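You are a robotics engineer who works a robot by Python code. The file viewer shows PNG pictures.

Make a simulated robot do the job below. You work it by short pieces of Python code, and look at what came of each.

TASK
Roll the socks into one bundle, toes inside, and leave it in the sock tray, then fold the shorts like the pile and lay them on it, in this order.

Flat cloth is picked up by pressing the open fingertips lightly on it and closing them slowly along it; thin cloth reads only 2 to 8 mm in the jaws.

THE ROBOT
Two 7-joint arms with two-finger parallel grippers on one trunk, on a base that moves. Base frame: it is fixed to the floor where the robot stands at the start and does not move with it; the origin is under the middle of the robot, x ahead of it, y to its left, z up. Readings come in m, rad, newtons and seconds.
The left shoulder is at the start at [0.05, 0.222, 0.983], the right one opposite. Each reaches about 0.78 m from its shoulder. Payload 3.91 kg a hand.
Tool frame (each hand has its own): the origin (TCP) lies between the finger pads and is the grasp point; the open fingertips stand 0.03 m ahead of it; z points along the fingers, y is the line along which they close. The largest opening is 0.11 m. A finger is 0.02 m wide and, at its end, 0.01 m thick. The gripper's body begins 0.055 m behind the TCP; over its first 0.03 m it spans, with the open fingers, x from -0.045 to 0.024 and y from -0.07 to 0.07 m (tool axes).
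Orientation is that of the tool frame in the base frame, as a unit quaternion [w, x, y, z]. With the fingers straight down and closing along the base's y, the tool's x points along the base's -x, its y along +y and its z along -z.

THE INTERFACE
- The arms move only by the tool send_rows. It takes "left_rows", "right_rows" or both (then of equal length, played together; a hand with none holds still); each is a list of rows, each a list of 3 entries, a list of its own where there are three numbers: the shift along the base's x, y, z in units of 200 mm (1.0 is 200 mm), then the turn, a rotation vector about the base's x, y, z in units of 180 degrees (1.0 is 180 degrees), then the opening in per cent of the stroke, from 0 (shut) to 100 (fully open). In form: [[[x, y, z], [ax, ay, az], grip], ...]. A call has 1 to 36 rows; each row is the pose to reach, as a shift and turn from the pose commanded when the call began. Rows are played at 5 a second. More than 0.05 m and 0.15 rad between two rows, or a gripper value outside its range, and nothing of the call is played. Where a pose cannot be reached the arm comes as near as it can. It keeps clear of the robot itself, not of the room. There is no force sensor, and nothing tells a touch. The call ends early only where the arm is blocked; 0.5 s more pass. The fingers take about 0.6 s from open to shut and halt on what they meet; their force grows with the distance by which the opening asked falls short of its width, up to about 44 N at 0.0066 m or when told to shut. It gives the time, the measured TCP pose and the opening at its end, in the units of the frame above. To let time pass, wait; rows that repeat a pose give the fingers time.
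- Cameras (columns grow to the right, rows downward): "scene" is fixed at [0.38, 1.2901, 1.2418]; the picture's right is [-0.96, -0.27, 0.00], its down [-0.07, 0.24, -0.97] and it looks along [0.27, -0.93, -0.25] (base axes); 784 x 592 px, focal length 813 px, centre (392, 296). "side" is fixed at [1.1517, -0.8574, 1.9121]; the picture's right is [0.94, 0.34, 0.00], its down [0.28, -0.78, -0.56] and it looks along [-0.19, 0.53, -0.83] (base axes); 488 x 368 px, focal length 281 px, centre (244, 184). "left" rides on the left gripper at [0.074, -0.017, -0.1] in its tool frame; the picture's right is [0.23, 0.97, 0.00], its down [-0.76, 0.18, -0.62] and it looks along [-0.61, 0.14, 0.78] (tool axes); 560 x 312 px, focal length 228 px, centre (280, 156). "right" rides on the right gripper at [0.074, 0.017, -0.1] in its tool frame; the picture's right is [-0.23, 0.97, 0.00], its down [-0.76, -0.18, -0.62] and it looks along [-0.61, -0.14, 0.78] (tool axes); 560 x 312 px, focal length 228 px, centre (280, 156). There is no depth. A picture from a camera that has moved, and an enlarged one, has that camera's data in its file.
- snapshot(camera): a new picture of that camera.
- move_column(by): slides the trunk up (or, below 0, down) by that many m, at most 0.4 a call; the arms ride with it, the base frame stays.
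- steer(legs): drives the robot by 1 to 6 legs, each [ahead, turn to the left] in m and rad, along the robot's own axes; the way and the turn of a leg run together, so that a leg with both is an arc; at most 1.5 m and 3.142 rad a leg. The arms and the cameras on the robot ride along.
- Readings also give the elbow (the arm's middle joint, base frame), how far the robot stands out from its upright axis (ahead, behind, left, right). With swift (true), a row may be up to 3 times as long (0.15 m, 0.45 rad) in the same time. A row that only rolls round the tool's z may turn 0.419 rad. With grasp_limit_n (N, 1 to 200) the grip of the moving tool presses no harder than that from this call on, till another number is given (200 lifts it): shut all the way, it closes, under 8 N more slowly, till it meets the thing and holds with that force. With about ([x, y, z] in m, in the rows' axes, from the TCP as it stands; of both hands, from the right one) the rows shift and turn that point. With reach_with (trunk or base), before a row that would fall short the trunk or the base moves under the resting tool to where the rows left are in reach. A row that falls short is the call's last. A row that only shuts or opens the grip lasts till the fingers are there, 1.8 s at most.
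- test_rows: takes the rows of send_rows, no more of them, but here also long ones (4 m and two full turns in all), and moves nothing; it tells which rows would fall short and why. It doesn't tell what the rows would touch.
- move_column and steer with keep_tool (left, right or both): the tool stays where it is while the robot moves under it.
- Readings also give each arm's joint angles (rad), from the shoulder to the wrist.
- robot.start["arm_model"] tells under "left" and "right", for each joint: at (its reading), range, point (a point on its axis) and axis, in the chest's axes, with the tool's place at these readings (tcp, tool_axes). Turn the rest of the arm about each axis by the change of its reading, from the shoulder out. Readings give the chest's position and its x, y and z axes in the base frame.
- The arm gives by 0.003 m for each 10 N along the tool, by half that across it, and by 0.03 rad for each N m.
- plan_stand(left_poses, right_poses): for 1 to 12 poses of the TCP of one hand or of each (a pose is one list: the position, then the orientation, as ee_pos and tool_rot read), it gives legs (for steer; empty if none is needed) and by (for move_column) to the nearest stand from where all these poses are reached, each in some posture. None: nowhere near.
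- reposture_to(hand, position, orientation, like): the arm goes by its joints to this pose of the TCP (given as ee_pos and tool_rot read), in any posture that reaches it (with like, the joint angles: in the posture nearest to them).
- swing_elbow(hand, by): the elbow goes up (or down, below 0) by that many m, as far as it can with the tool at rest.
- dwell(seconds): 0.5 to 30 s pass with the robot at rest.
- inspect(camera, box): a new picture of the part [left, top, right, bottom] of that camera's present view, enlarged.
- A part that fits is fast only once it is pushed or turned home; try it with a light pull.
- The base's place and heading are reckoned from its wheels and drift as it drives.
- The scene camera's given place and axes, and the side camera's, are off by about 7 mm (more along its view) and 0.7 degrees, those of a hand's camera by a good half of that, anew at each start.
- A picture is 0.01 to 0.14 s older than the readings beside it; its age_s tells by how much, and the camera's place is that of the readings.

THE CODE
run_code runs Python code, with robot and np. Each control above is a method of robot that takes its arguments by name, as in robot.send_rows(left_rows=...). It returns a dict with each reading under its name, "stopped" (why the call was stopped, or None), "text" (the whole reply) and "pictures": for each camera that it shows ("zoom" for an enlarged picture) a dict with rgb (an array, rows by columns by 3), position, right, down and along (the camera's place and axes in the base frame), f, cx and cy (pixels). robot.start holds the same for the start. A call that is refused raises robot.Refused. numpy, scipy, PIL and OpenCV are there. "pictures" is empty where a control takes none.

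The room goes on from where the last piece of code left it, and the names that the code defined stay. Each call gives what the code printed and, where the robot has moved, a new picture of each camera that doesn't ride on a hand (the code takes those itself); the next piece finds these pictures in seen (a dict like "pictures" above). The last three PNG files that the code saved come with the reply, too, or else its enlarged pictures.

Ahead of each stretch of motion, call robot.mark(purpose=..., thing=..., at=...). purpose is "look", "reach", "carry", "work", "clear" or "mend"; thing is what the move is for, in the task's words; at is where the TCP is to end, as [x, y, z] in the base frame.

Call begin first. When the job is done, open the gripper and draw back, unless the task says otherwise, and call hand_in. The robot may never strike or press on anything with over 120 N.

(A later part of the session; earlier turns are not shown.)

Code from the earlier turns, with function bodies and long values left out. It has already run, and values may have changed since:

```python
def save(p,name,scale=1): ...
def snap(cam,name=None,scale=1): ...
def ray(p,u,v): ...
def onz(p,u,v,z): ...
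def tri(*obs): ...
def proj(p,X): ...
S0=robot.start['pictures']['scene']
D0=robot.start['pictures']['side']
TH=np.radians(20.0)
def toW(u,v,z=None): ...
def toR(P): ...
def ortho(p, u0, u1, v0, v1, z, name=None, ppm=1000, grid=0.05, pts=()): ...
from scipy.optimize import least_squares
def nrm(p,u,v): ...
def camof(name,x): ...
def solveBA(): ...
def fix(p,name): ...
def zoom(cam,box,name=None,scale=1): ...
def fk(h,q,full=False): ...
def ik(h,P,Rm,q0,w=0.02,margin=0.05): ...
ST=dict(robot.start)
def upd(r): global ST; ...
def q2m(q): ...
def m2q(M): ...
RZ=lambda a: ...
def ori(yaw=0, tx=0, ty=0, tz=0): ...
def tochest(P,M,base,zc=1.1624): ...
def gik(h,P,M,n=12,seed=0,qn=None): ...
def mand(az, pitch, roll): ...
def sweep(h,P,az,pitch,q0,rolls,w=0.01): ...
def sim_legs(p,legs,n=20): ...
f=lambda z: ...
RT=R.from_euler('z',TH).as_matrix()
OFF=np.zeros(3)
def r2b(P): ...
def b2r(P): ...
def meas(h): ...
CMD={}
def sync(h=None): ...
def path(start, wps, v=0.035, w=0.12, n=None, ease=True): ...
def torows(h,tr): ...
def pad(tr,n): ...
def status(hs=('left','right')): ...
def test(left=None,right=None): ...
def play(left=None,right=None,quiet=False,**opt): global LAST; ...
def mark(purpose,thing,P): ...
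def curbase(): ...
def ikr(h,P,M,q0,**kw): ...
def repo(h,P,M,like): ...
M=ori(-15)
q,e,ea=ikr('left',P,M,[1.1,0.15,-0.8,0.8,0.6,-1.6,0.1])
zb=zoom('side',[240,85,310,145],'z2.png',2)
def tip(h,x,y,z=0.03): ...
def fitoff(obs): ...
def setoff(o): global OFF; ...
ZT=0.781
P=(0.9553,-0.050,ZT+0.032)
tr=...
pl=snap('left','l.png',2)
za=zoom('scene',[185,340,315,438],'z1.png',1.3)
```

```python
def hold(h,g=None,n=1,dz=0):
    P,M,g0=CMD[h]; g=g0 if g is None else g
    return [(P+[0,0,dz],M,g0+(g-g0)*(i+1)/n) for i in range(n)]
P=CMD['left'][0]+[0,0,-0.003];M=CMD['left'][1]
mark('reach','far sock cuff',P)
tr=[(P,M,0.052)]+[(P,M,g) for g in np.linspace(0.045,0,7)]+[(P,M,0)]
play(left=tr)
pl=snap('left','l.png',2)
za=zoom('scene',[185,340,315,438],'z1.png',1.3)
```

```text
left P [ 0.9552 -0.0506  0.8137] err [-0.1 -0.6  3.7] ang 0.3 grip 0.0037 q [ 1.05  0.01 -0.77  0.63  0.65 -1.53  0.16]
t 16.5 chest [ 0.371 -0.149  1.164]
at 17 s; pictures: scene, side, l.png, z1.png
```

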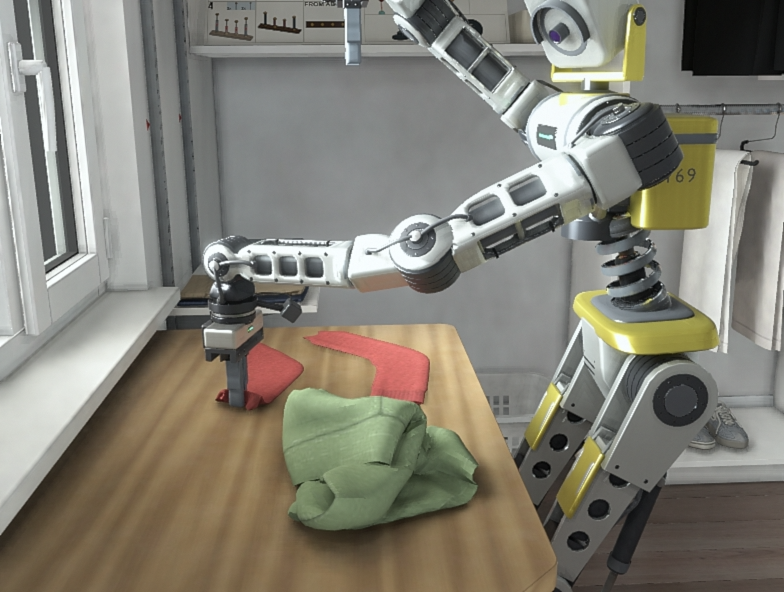

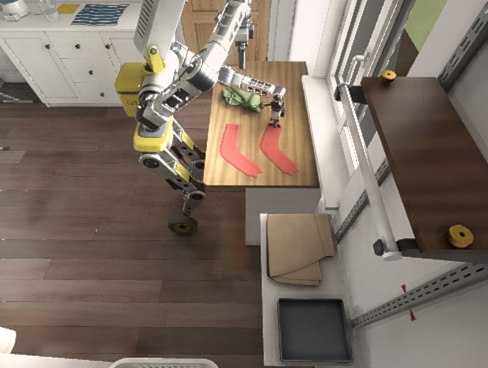

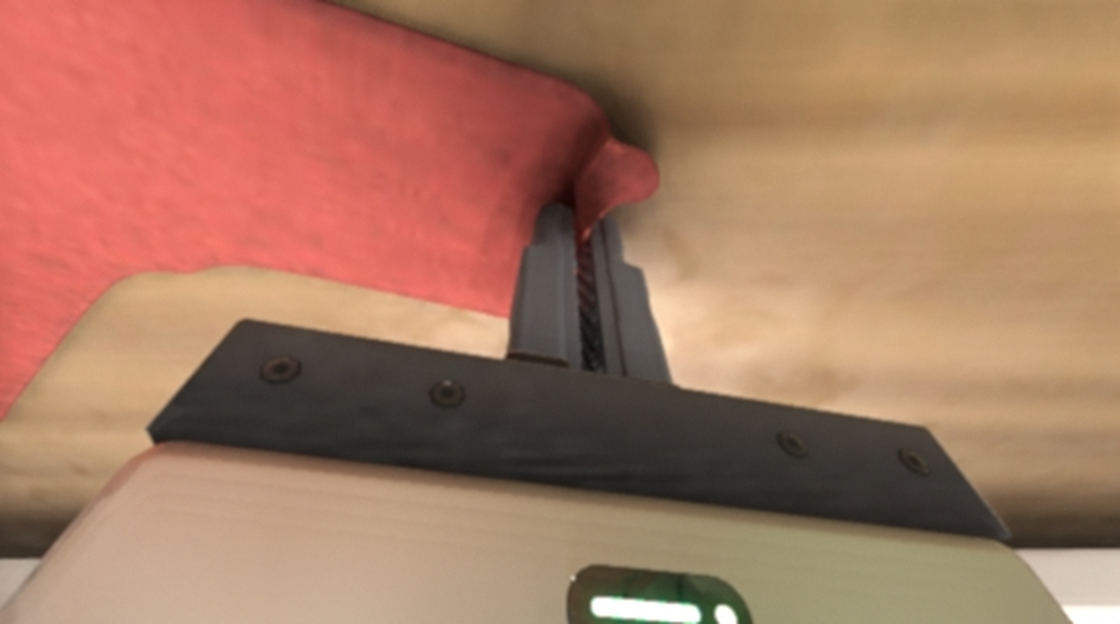

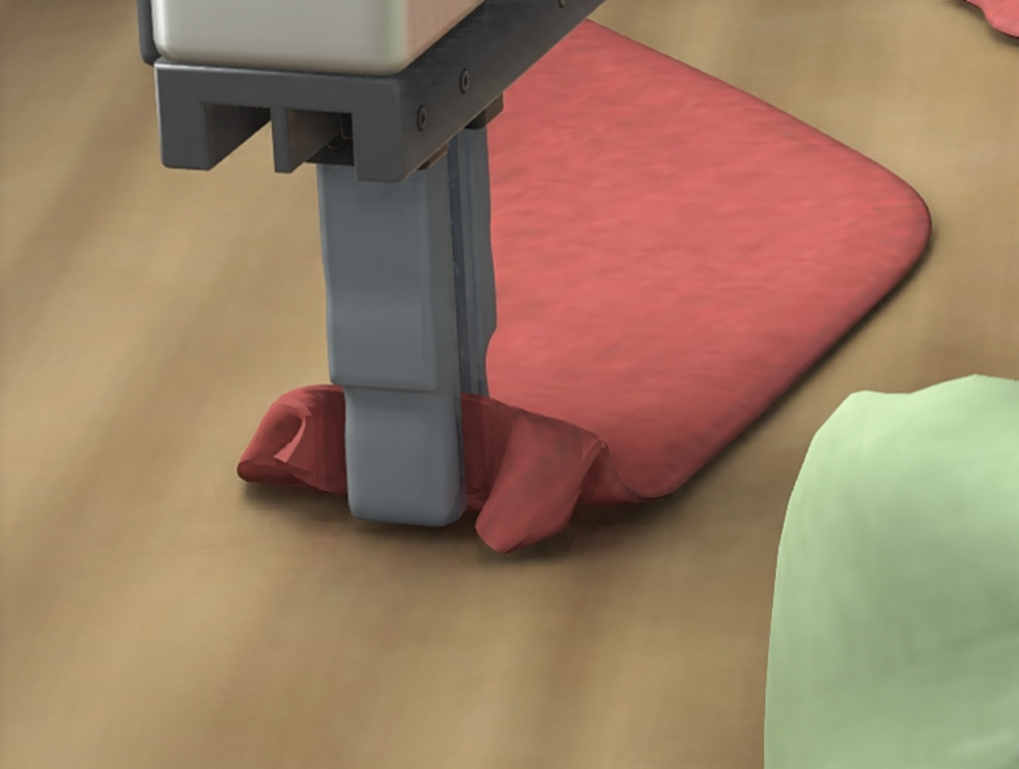

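```python
Pe=(0.719,-0.062,0.826)
mark('carry','far sock onto the near sock',Pe)
tr=path(CMD['left'],[((0.945,-0.075,0.875),ori(-12),None),((0.86,-0.16,0.955),ori(10),None),((0.735,-0.20,0.96),ori(20),None),((0.708,-0.135,0.895),ori(0),None),((0.715,-0.085,0.845),ori(-6),None),(Pe,ori(-6),None)],v=0.03)
print(len(tr)); r=test(left=tr)
if not r.get('left hand would fall short'):
    play(left=tr)
    pl=snap('left','l.png',2)
    za=zoom('scene',[270,290,470,440],'z1.png',1.3)
    zb=zoom('side',[205,105,310,192],'z2.png',2)
```

```text
20
every row is in reach
left P [ 0.7194 -0.0621  0.8263] err [ 0.4 -0.1  0.3] ang 0.2 grip 0.0035 q [ 1.07  0.59 -1.53  1.97  1.09 -1.52  1.3 ]
t 21.2 chest [ 0.37  -0.148  1.165]
at 21 s; pictures: scene, side, l.png, z1.png, z2.png
```

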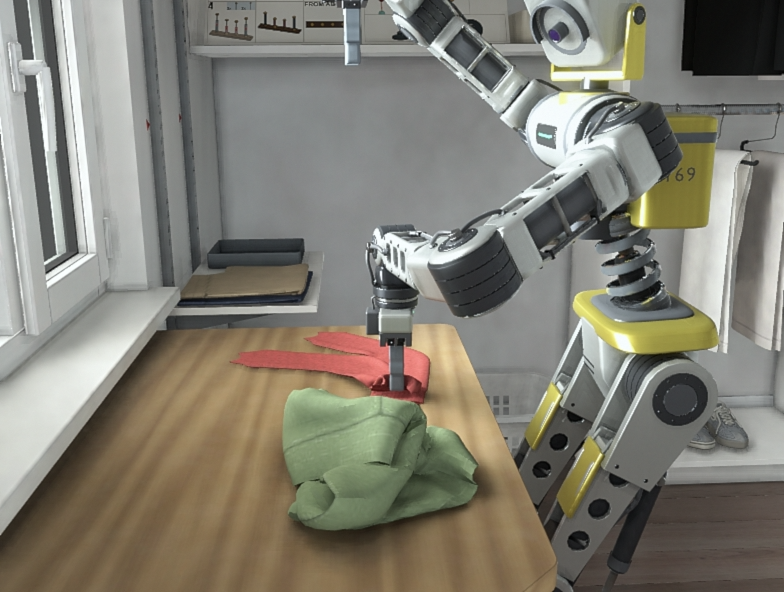

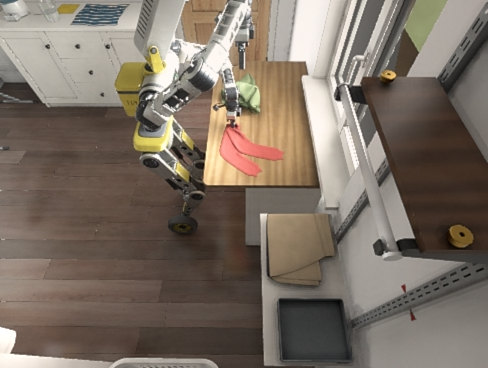

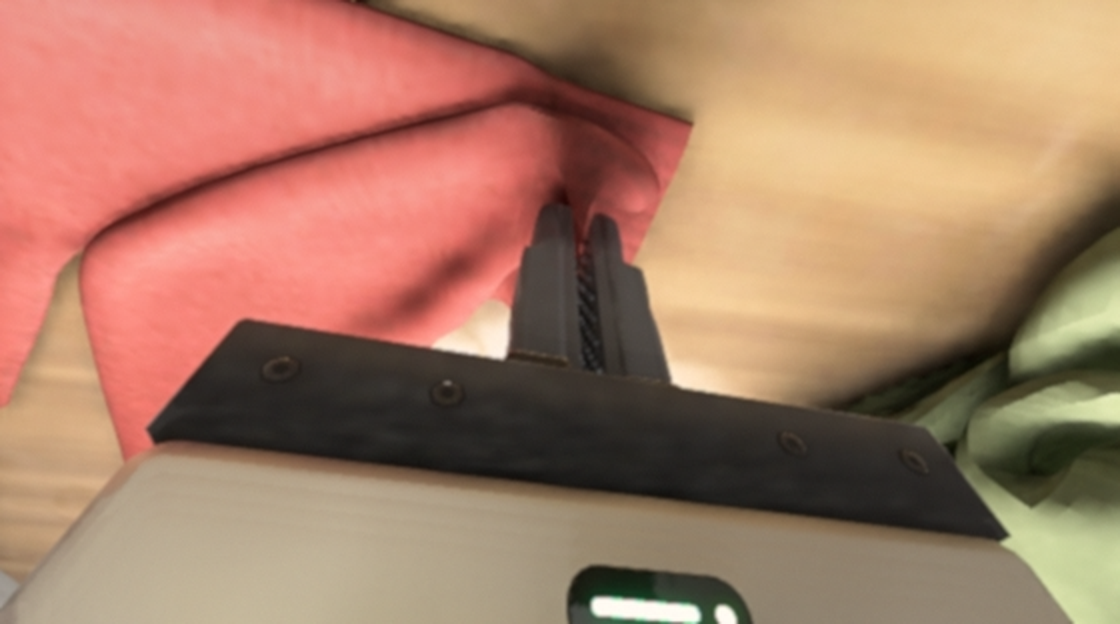

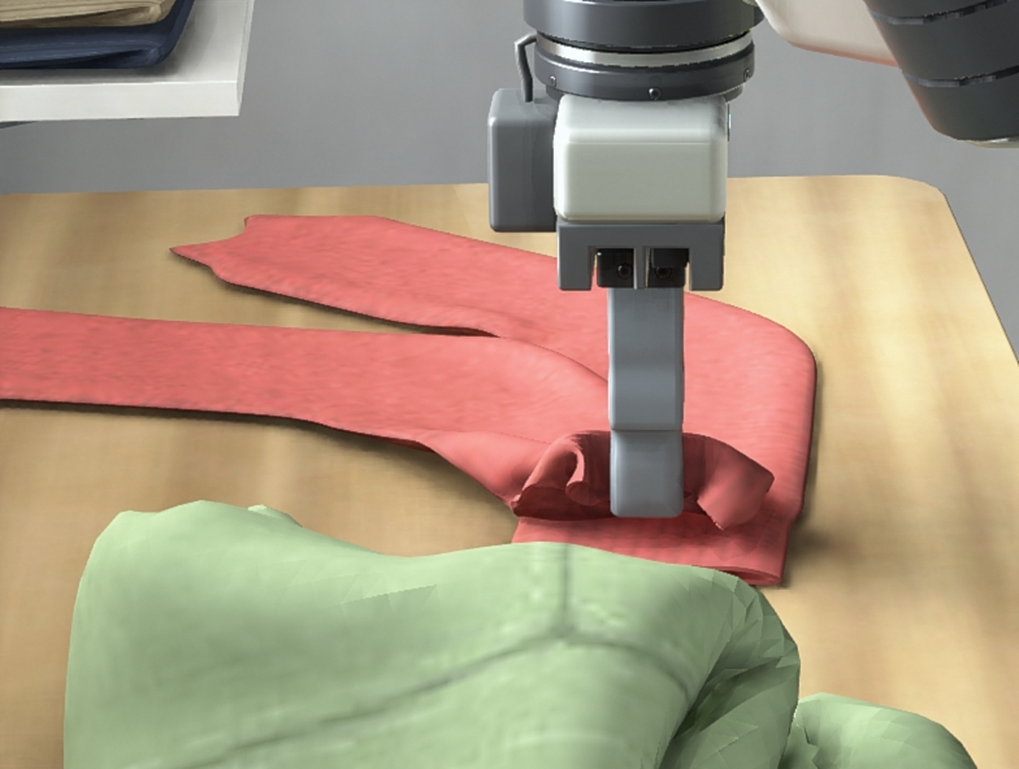

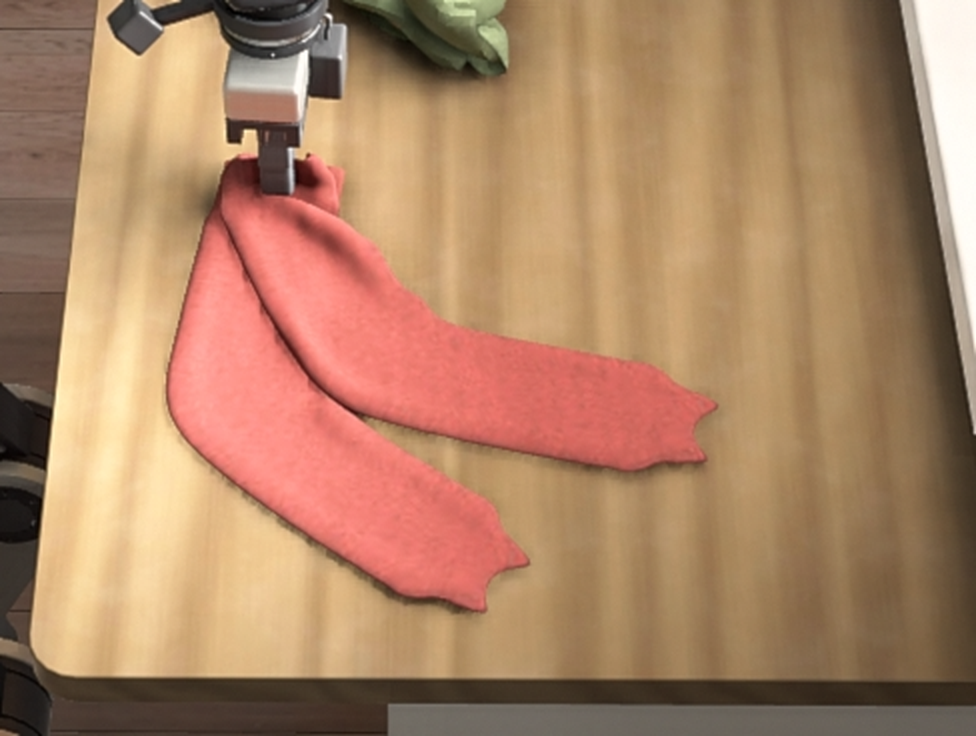

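```python
ortho(zb,0.58,1.12,-0.48,0.03,0.785,'o1.png',ppm=1800)
for yaw,P in [(82,(0.97,-0.27,0.9)),(47,(0.84,-0.37,0.82))]:
    q,e,ea=ikr('right',P,ori(yaw),[1.3,0.2,-1.2,1.0,1.0,-1.6,-1.8]); print(q.round(2),e,ea)
```

```text
[ 1.28  0.1  -1.06  0.67  1.02 -1.62 -0.96] 6.4112343467180785e-06 8.774810481819498e-05
[ 0.73  0.58 -0.81  1.53  0.88 -1.71 -0.2 ] 3.5823869025536176e-05 0.0002192062236517607
at 21 s; pictures: o1.png
```

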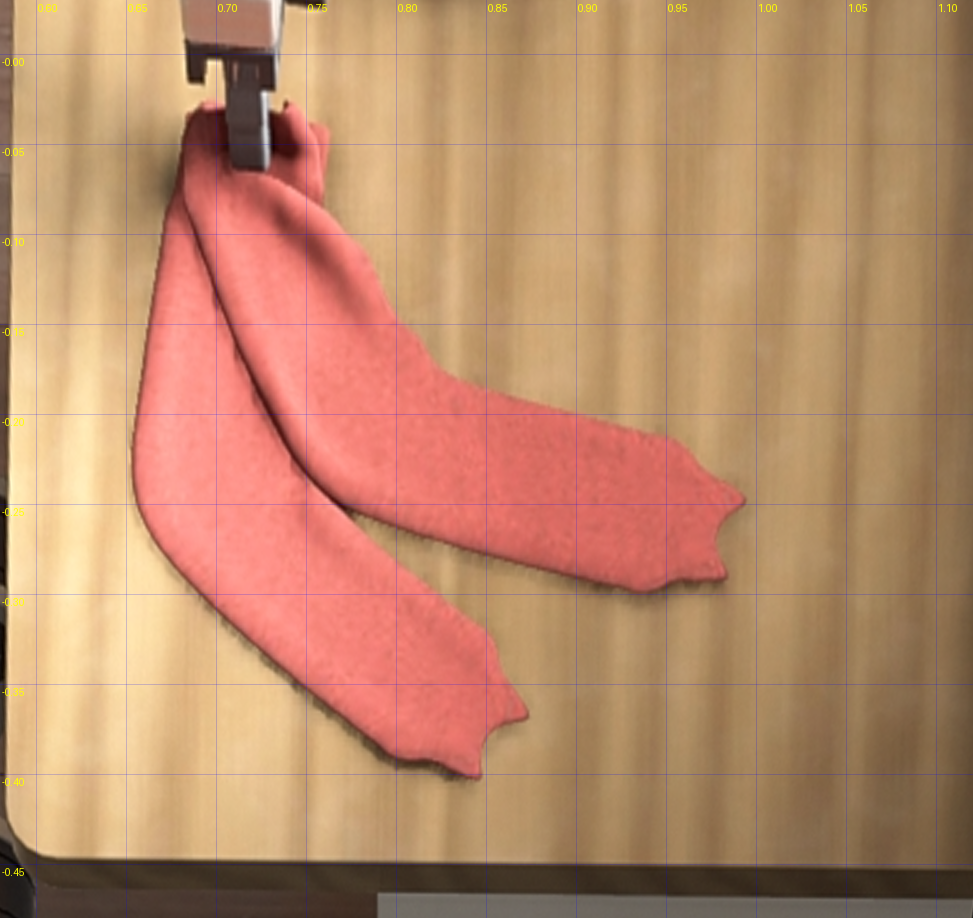

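```python
def fkroom(h,q):
    b,zc=curbase(); P,M,pts,_=fk(h,q,True); Rb=RZ(b[2]); o=np.array([b[0],b[1],zc])
    return Rb@P+o,Rb@M,pts@Rb.T+o
def jpath(h,q1):
    q0=np.array(ST[h+'_joint angles'])
    for t in np.linspace(0,1,9):
        P,M,pts=fkroom(h,q0+(q1-q0)*t); print(round(t,2),'tip',(P+0.03*M[:,2]).round(2),'wrist',pts[5].round(2),'elbow',pts[3].round(2))
Pr=(0.945,-0.26,0.92)
qr,e,ea=ikr('right',Pr,ori(77),[1.3,0.2,-1.1,0.8,1.0,-1.6,-0.9]); print(qr.round(2),e)
jpath('right',qr)
Df=fix(D0,'side');Sf=fix(S0,'scene')
zw=zoom('side',[290,0,450,220],'z1.png',2)
print('window handle',[toR(onz(Sf,50,148,z)).round(3) for z in (1.15,1.2)])
```

```text
[ 1.25  0.18 -1.07  0.93  1.06 -1.71 -0.73] 8.61289040985252e-06
0.0 tip [ 0.77 -0.18  1.27] wrist [ 0.77 -0.18  1.49] elbow [ 0.64 -0.4   1.36]
0.12 tip [ 0.78 -0.06  1.28] wrist [ 0.81 -0.18  1.46] elbow [ 0.67 -0.4   1.33]
0.25 tip [0.81 0.01 1.34] wrist [ 0.84 -0.19  1.42] elbow [ 0.68 -0.4   1.3 ]
0.38 tip [0.89 0.01 1.41] wrist [ 0.87 -0.2   1.38] elbow [ 0.7  -0.4   1.26]
0.5 tip [ 1.   -0.04  1.41] wrist [ 0.9  -0.21  1.33] elbow [ 0.71 -0.4   1.23]
0.62 tip [ 1.11 -0.12  1.32] wrist [ 0.92 -0.22  1.28] elbow [ 0.71 -0.41  1.19]
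0.75 tip [ 1.14 -0.19  1.16] wrist [ 0.93 -0.24  1.23] elbow [ 0.71 -0.41  1.15]
0.88 tip [ 1.08 -0.24  0.99] wrist [ 0.94 -0.25  1.17] elbow [ 0.71 -0.41  1.12]
1.0 tip [ 0.95 -0.26  0.89] wrist [ 0.94 -0.26  1.11] elbow [ 0.7  -0.41  1.08]
window handle [array([ 1.236, -0.193,  1.15 ]), array([0.998, 0.507, 1.2  ])]
at 21 s; pictures: z1.png
```

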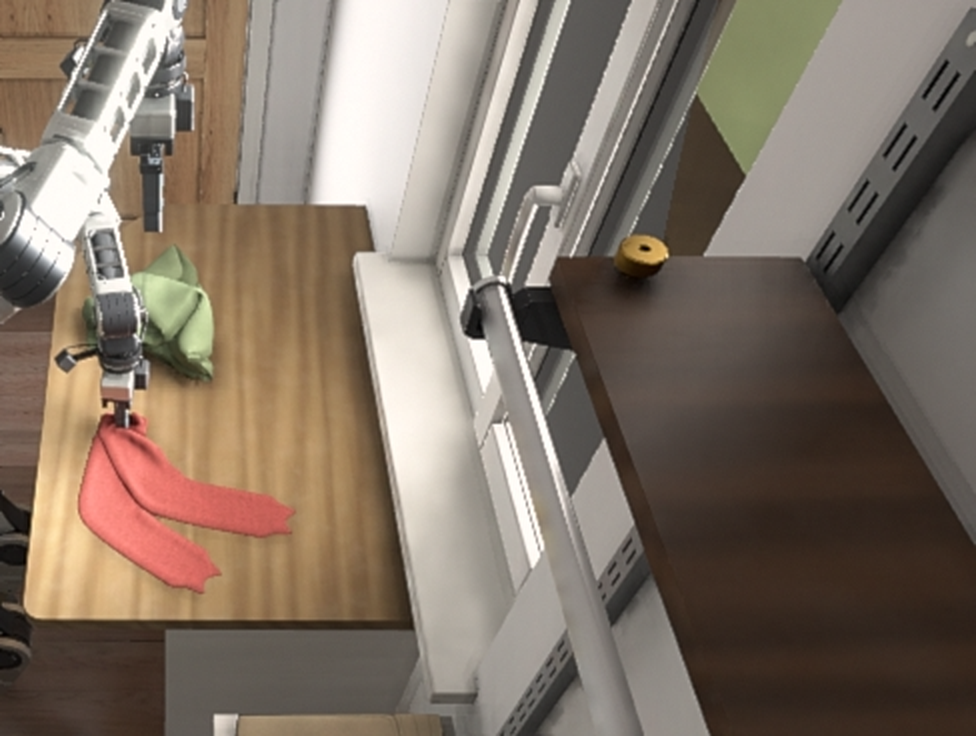

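```python
zh=zoom('scene',[0,20,200,170],'z2.png',1)
X,e=tri((zw,530/2,197/2),(Sf,41,68)); print('handle knee',toR(X),e)
X,e=tri((zw,358/2,253/2),(Sf,0,545)); 
print('sill far corner',toR(onz(zw,358/2,253/2,0.83)),'window base',toR(onz(zw,440/2,258/2,0.83)))
for z in (1.5,1.55,1.6,1.65): print(z,'upper shelf front corner',toR(onz(zw,553/2,258/2,z)).round(3),'back',toR(onz(zw,805/2,258/2,z)).round(3))
```

```text
handle knee [ 1.22568936 -0.16644853  1.2639    ] [0.0027, 0.0027]
sill far corner [1.15390941 0.34289163 0.83      ] window base [1.30419319 0.32606306 0.83      ]
1.5 upper shelf front corner [ 1.064 -0.619  1.5  ] back [ 1.241 -0.621  1.5  ]
1.55 upper shelf front corner [ 1.031 -0.69   1.55 ] back [ 1.186 -0.691  1.55 ]
1.6 upper shelf front corner [ 0.997 -0.76   1.6  ] back [ 1.131 -0.762  1.6  ]
1.65 upper shelf front corner [ 0.963 -0.83   1.65 ] back [ 1.076 -0.832  1.65 ]
at 21 s; pictures: z2.png
```

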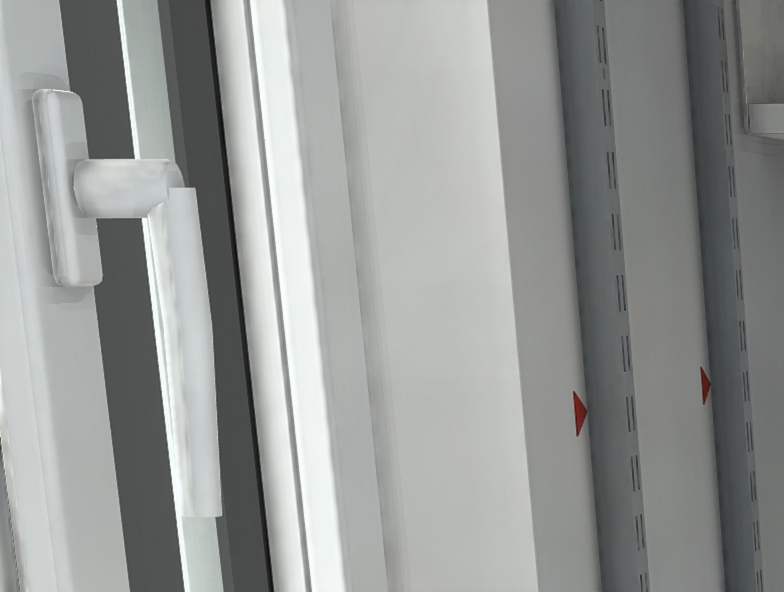

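```python
Pr=(0.90,-0.28,0.93)
qr,e,ea=ikr('right',Pr,ori(77),[1.2,0.3,-1.1,1.0,1.0,-1.6,-0.9]); print(qr.round(2),e)
mark('reach','far sock toe',(0.9575,-0.2625,0.812))
try:
    repo('right',Pr,ori(77),qr)
    pr=snap('right','r.png',2)
except robot.Refused as ex: print('refused',ex)
```

```text
[ 1.17  0.35 -1.04  1.28  1.09 -1.8  -0.59] 1.3471781732831203e-05
right P [ 0.9001 -0.2805  0.9308] err [ 0.1 -0.5  0.8] ang 0.3 grip 0.1099 q [ 1.17  0.35 -1.03  1.29  1.08 -1.82 -0.58]
t 26.8 chest [ 0.371 -0.148  1.162]
at 27 s; pictures: scene, side, r.png
```

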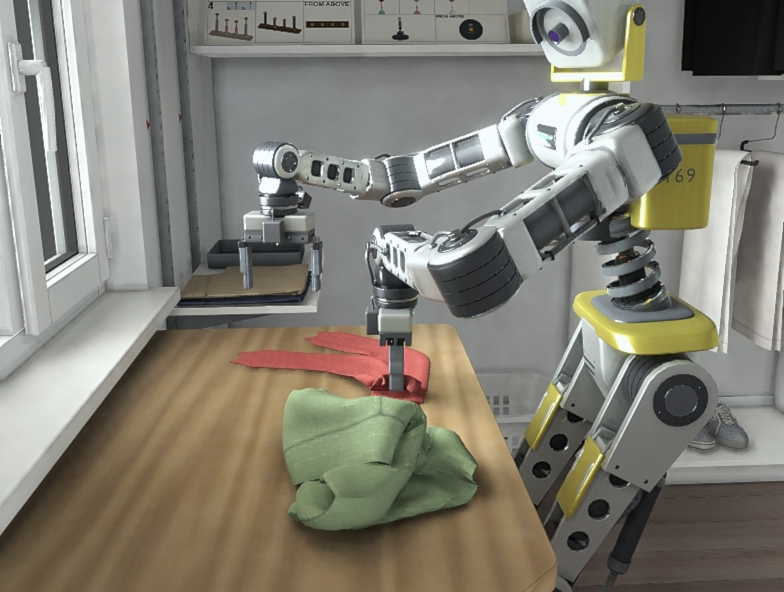

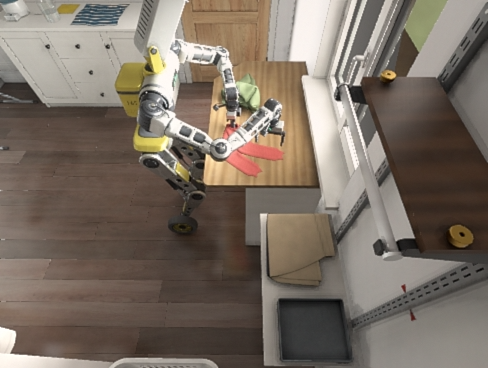

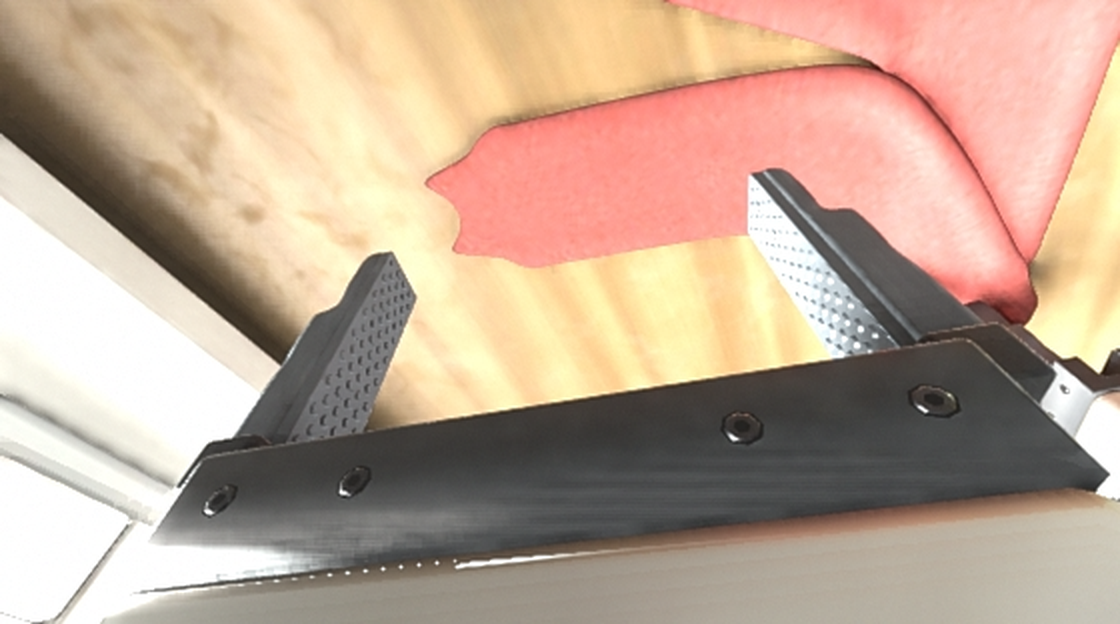

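```python
def pinch_traj(start,P,M,g0,shift=(0,0,0),via=(),above=0.02,nclose=6,v=0.035):
    P=np.array(P,float); Pa=P+[0,0,above]
    tr=path(start,list(via)+[(Pa,M,g0)],v=v)
    tr+=[(Pa+(P-Pa)*t,M,g0) for t in (0.45,0.8,1.0)]
    tr+=[(P+np.array(shift)*t,M,g0*(1-t)) for t in np.arange(1,nclose+1)/nclose]
    return tr
d=np.array([np.cos(np.radians(-13)),np.sin(np.radians(-13)),0])
P=np.array([0.977,-0.267,0.8112])-0.03*d
mark('reach','far sock toe',P-0.015*d)
tr=pinch_traj(CMD['right'],P,ori(77),0.04,shift=-0.015*d,via=[((0.94,-0.263,0.87),ori(77),0.05)],nclose=5)
play(right=tr)
pr=snap('right','r.png',2)
za=zoom('scene',[200,290,440,440],'z1.png',1.3)
```

```text
right P [ 0.9341 -0.2563  0.8139] err [1.  0.5 2.7] ang 0.3 grip 0.003 q [ 1.09  0.14 -1.1   0.83  0.96 -1.51 -0.77]
t 29.6 chest [ 0.371 -0.148  1.162]
at 30 s; pictures: scene, side, r.png, z1.png
```

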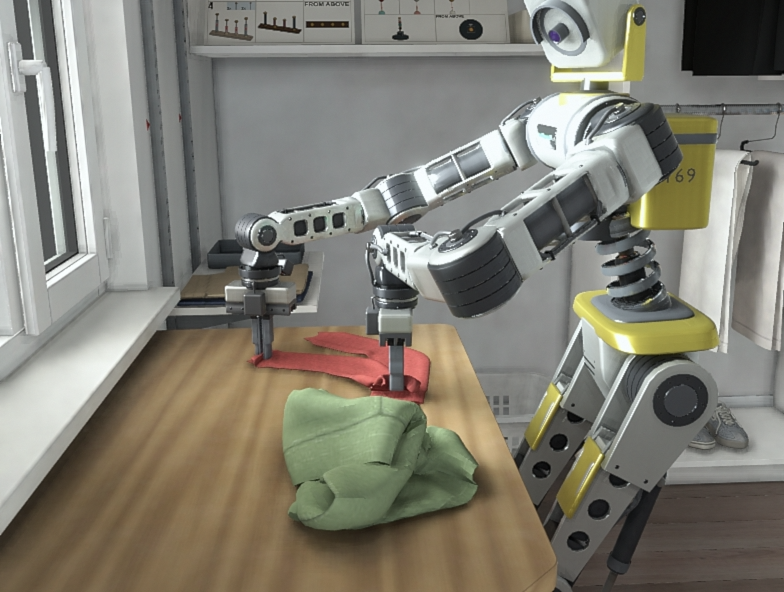

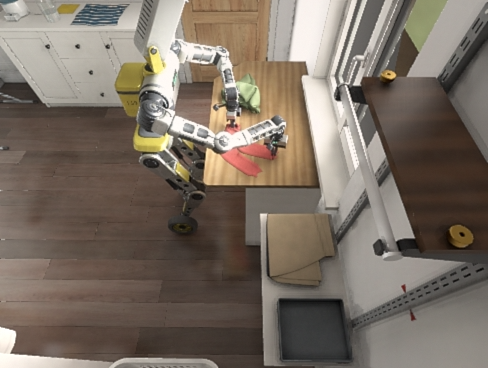

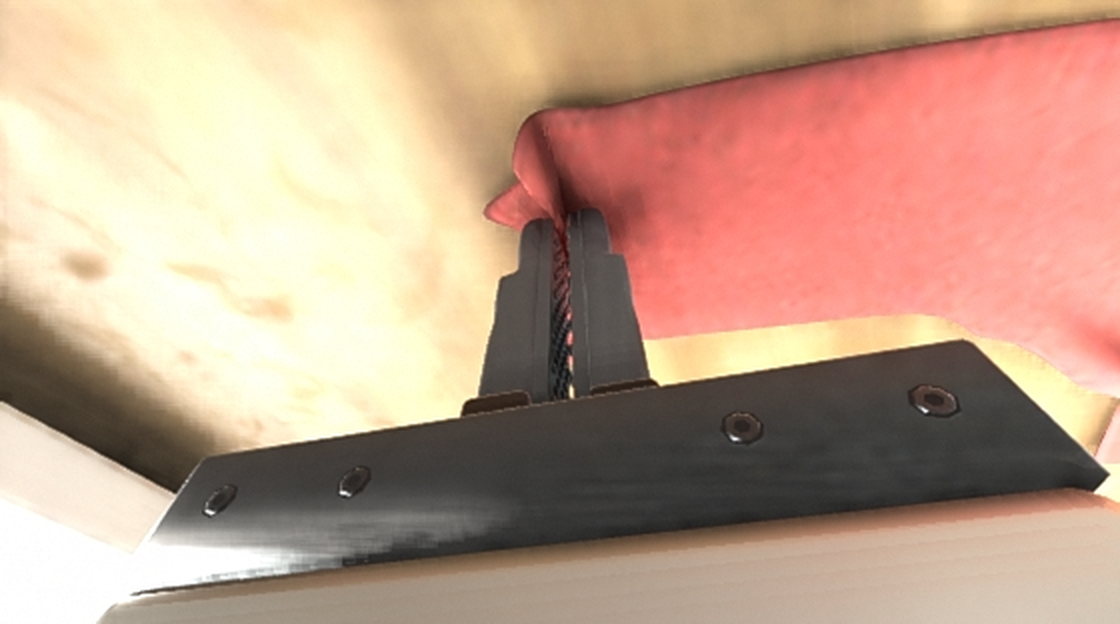

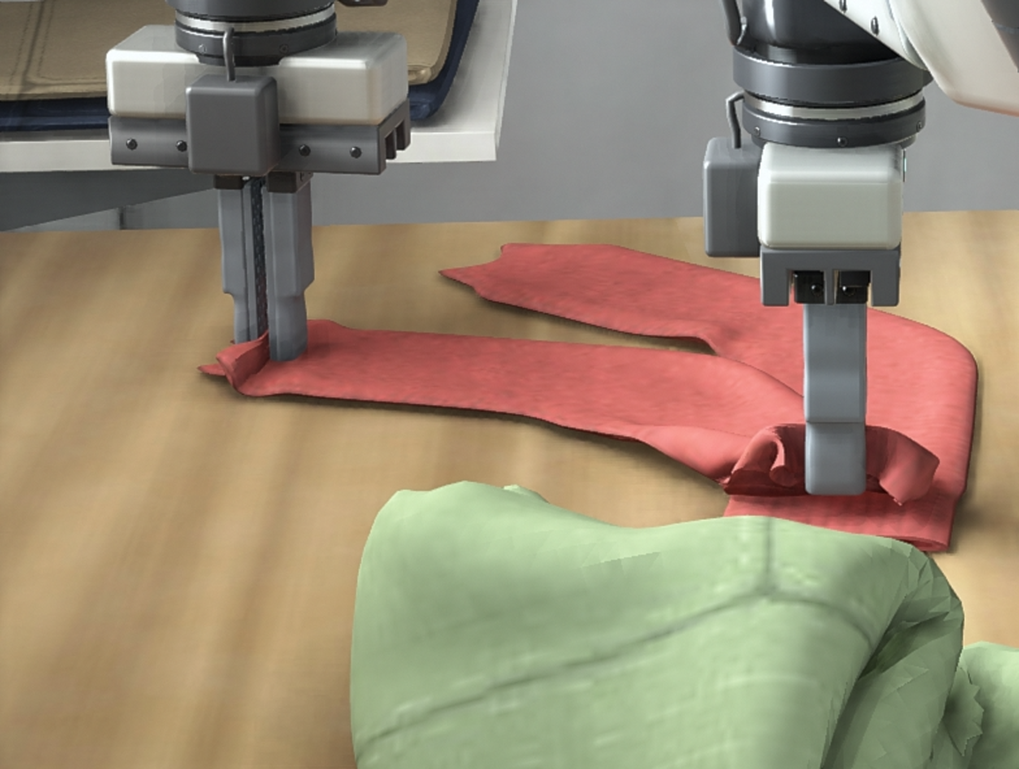

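```python
Pr=(0.816,-0.3475,0.823);Pl=(0.717,-0.078,0.824)
mark('carry','far sock onto the near sock',Pr)
tR=path(CMD['right'],[((0.925,-0.262,0.865),ori(75),None),((0.865,-0.315,0.885),ori(60),None),((0.798,-0.352,0.875),ori(46),None),((0.806,-0.352,0.84),ori(48),None),(Pr,ori(48),None)],n=15)
tL=path(CMD['left'],[((0.716,-0.066,0.865),None,None),((0.708,-0.072,0.885),None,None),((0.700,-0.082,0.875),None,None),((0.708,-0.081,0.84),None,None),(Pl,None,None)],n=15)
play(left=tL,right=tR)
za=zoom('scene',[270,290,470,440],'z1.png',1.3)
zb=zoom('side',[205,105,310,192],'z2.png',2)
pr=snap('right','r.png',2)
```

```text
left P [ 0.7176 -0.0775  0.8237] err [ 0.6  0.5 -0.3] ang 0.2 grip 0.0035 q [ 1.06  0.53 -1.52  1.95  1.08 -1.54  1.32]
right P [ 0.817  -0.3472  0.8221] err [ 1.   0.3 -0.9] ang 0.1 grip 0.003 q [ 0.78  0.64 -0.96  1.66  0.97 -1.67 -0.06]
t 33.1 chest [ 0.371 -0.148  1.162]
at 33 s; pictures: scene, side, z1.png, z2.png, r.png
```

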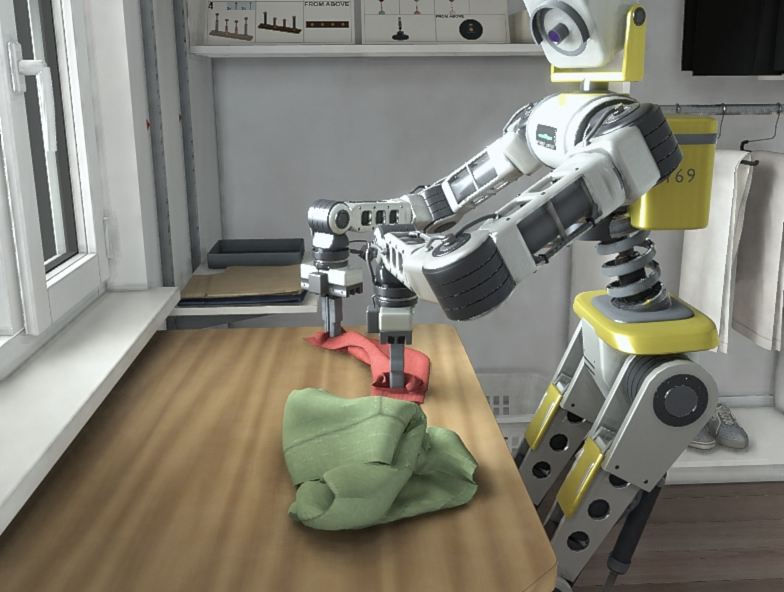

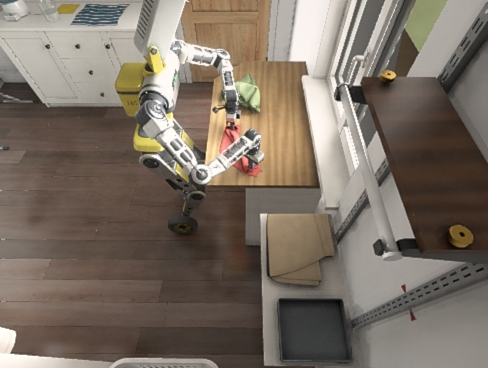

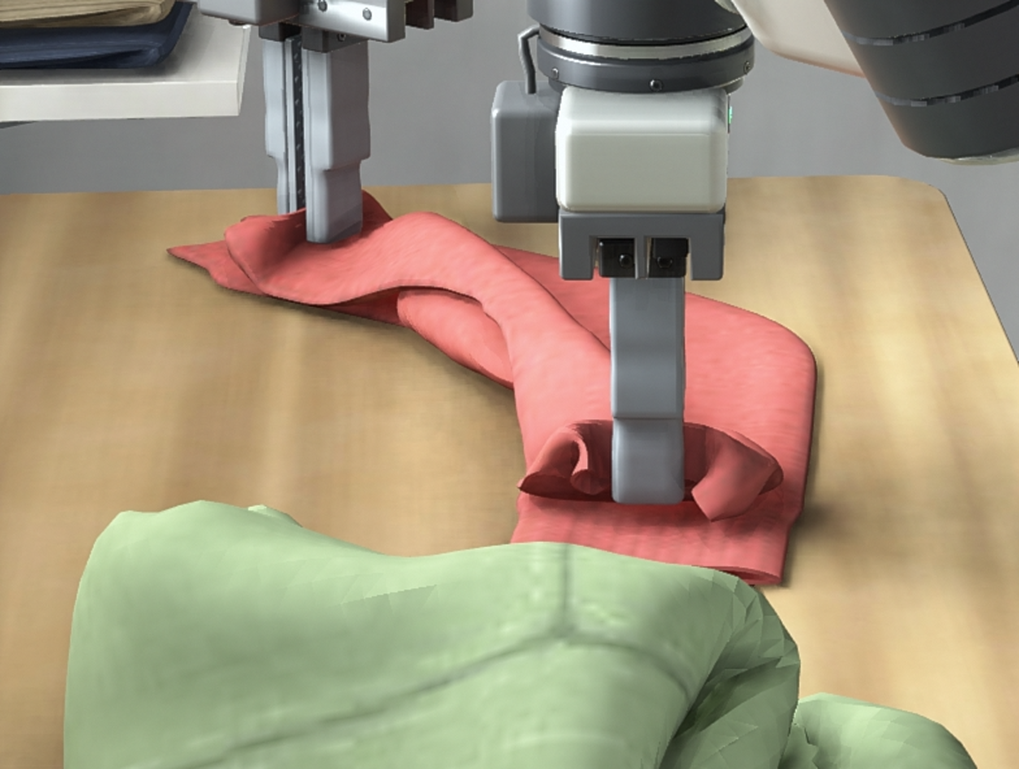

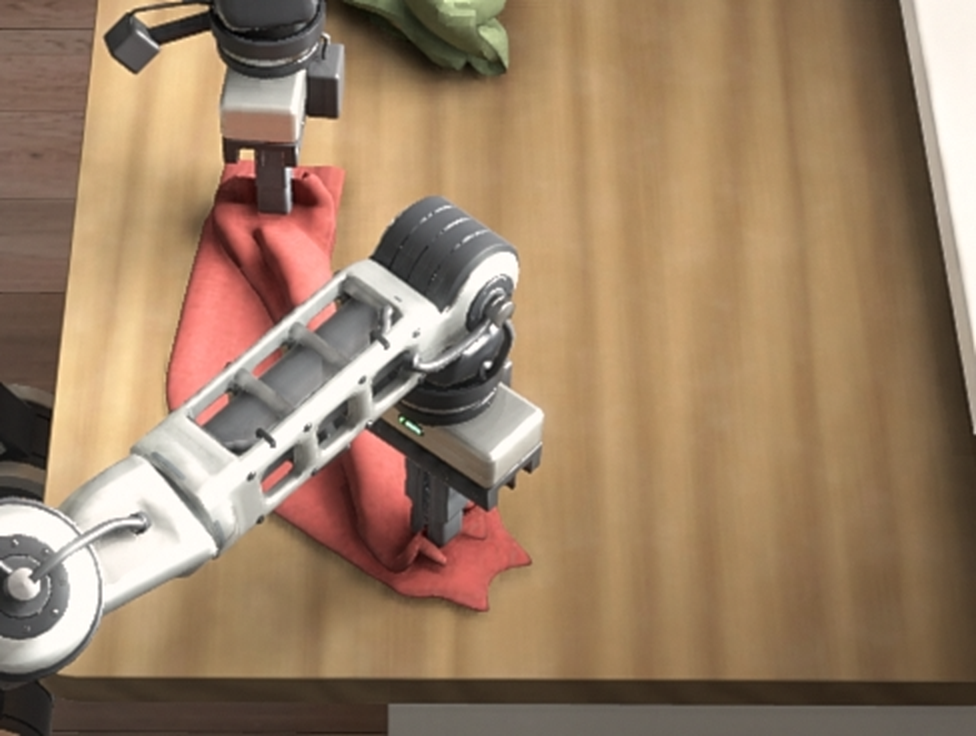

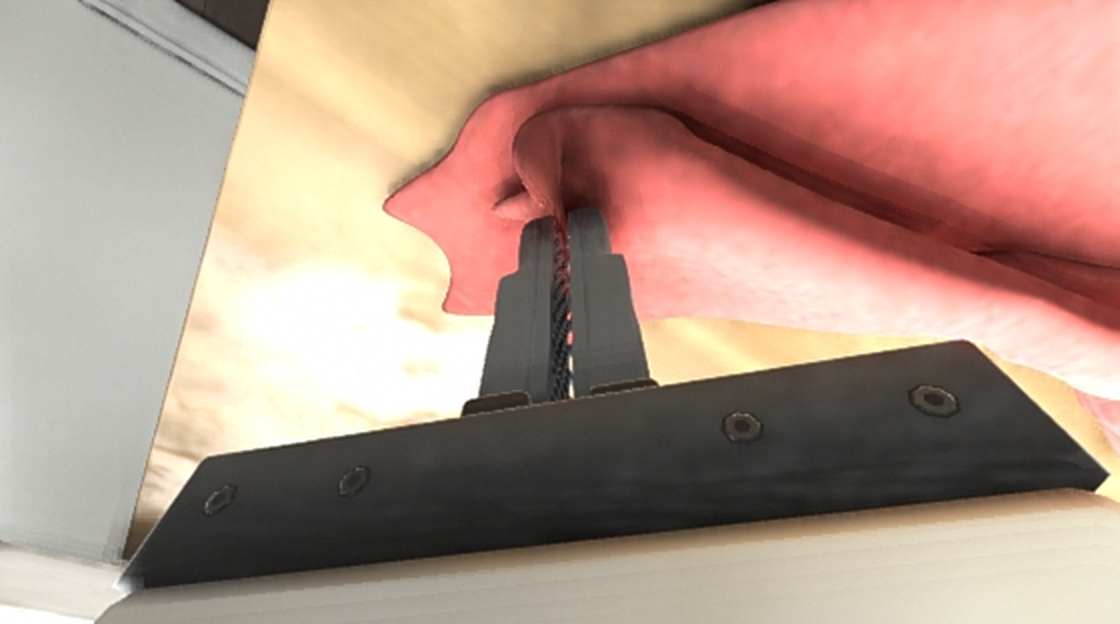

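```python
nn=np.array([-0.939,-0.345,0]); PL0=np.array([0.717,-0.078,0.824]); PR0=np.array([0.816,-0.3475,0.823]); ez=np.array([0,0,1.])
mark('mend','upper sock heel',PR0+0.115*nn+0.145*ez)
wl=[(PL0+0.01*nn+0.10*ez,ori(-3,0,5),None),(PL0+0.06*nn+0.15*ez,ori(0,0,12),None),(PL0+0.115*nn+0.145*ez,ori(0,0,20),None)]
wr=[(PR0+0.01*nn+0.10*ez,ori(45,0,5),None),(PR0+0.06*nn+0.15*ez,ori(42,0,12),None),(PR0+0.115*nn+0.145*ez,ori(42,0,20),None)]
tL=path(CMD['left'],wl,n=10);tR=path(CMD['right'],wr,n=10)
r=test(left=tL,right=tR)
if 'every row' in r['text']:
    play(left=tL,right=tR)
    za=zoom('scene',[270,200,540,420],'z1.png',1.3)
    zb=zoom('side',[185,95,290,192],'z2.png',2)
```

```text
every row is in reach
left P [ 0.6072 -0.1166  0.969 ] err [-1.8  1.1 -0. ] ang 0.2 grip 0.0035 q [ 1.31  0.4  -1.4   2.15  1.75 -1.7   1.78]
right P [ 0.7085 -0.3863  0.9687] err [0.4 0.9 0.7] ang 0.2 grip 0.003 q [ 1.44  0.9  -1.48  2.04  1.63 -1.92  0.42]
t 35.6 chest [ 0.371 -0.149  1.167]
at 36 s; pictures: scene, side, z1.png, z2.png
```

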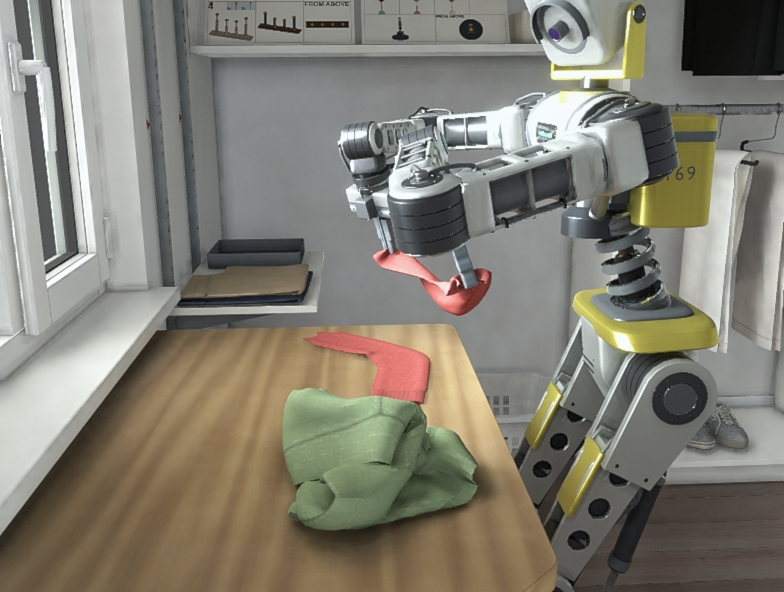

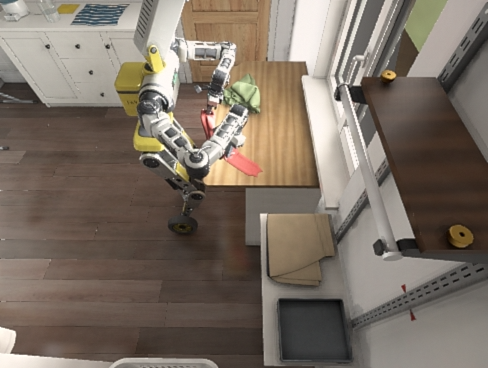

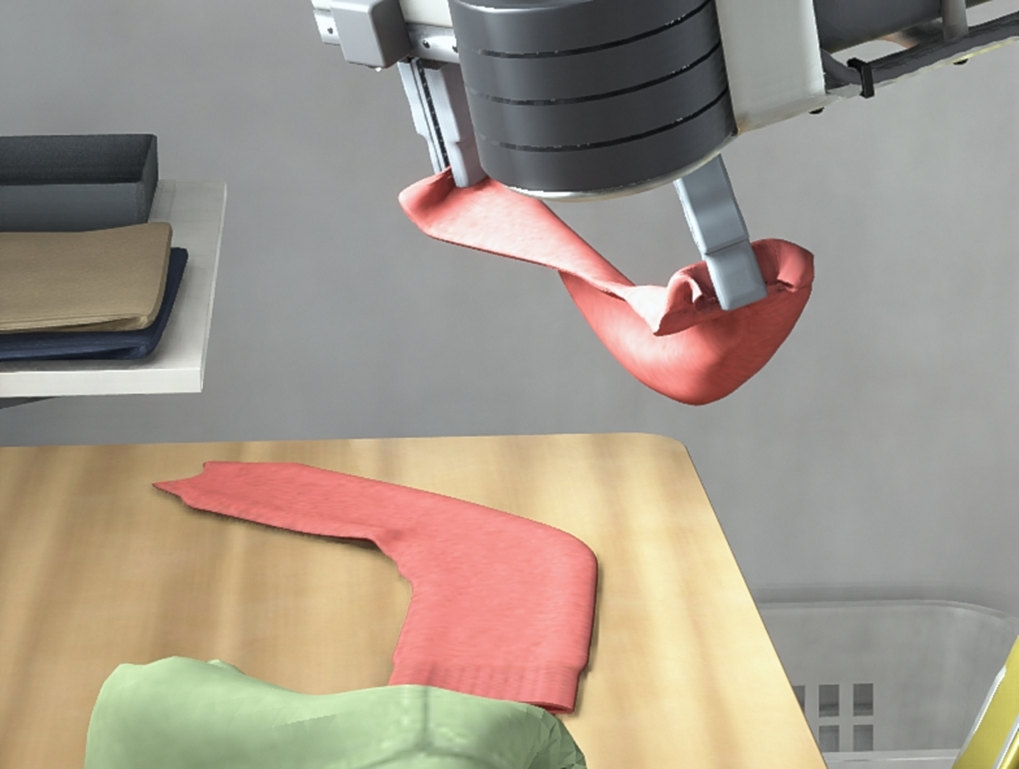

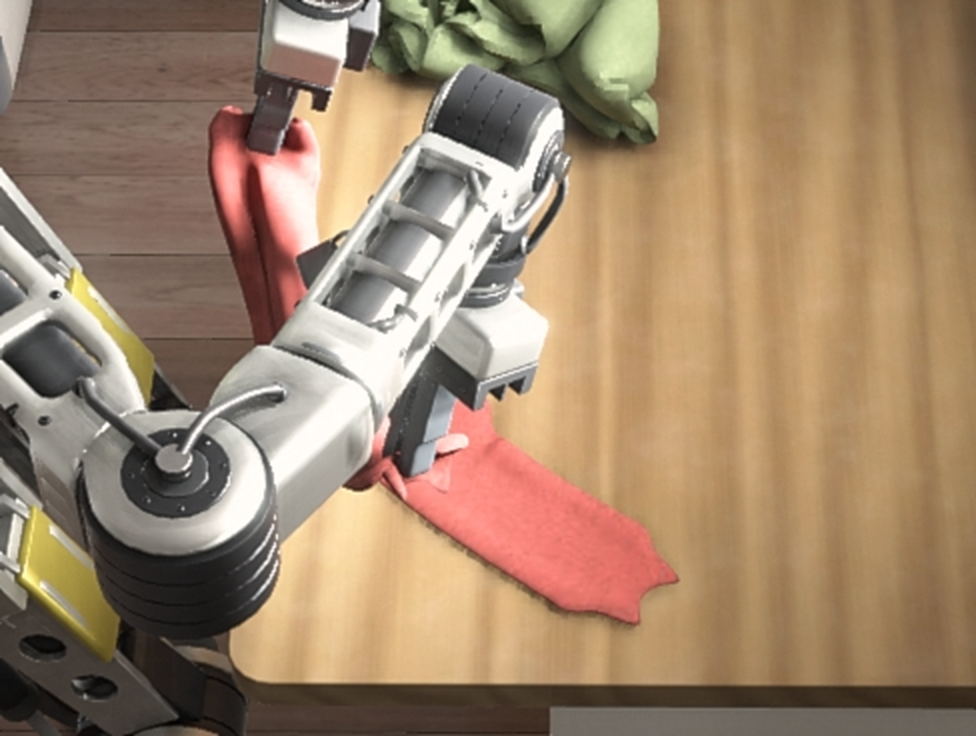

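```python
def onv(p,u,v,vv):
    o,d=ray(p,u,v); o=RT.T@o; d=RT.T@d; return o+d*(vv-o[1])/d[1]
def onu(p,u,v,uu):
    o,d=ray(p,u,v); o=RT.T@o; d=RT.T@d; return o+d*(uu-o[0])/d[0]
print([onv(za,700/1.3,404/1.3,vv).round(3) for vv in (-0.23,-0.25,-0.27)])
pl=snap('left','l.png',2);pr=snap('right','r.png',2)
```

```text
[array([ 0.602, -0.23 ,  0.861]), array([ 0.599, -0.25 ,  0.855]), array([ 0.596, -0.27 ,  0.849])]
at 37 s; pictures: l.png, r.png
```

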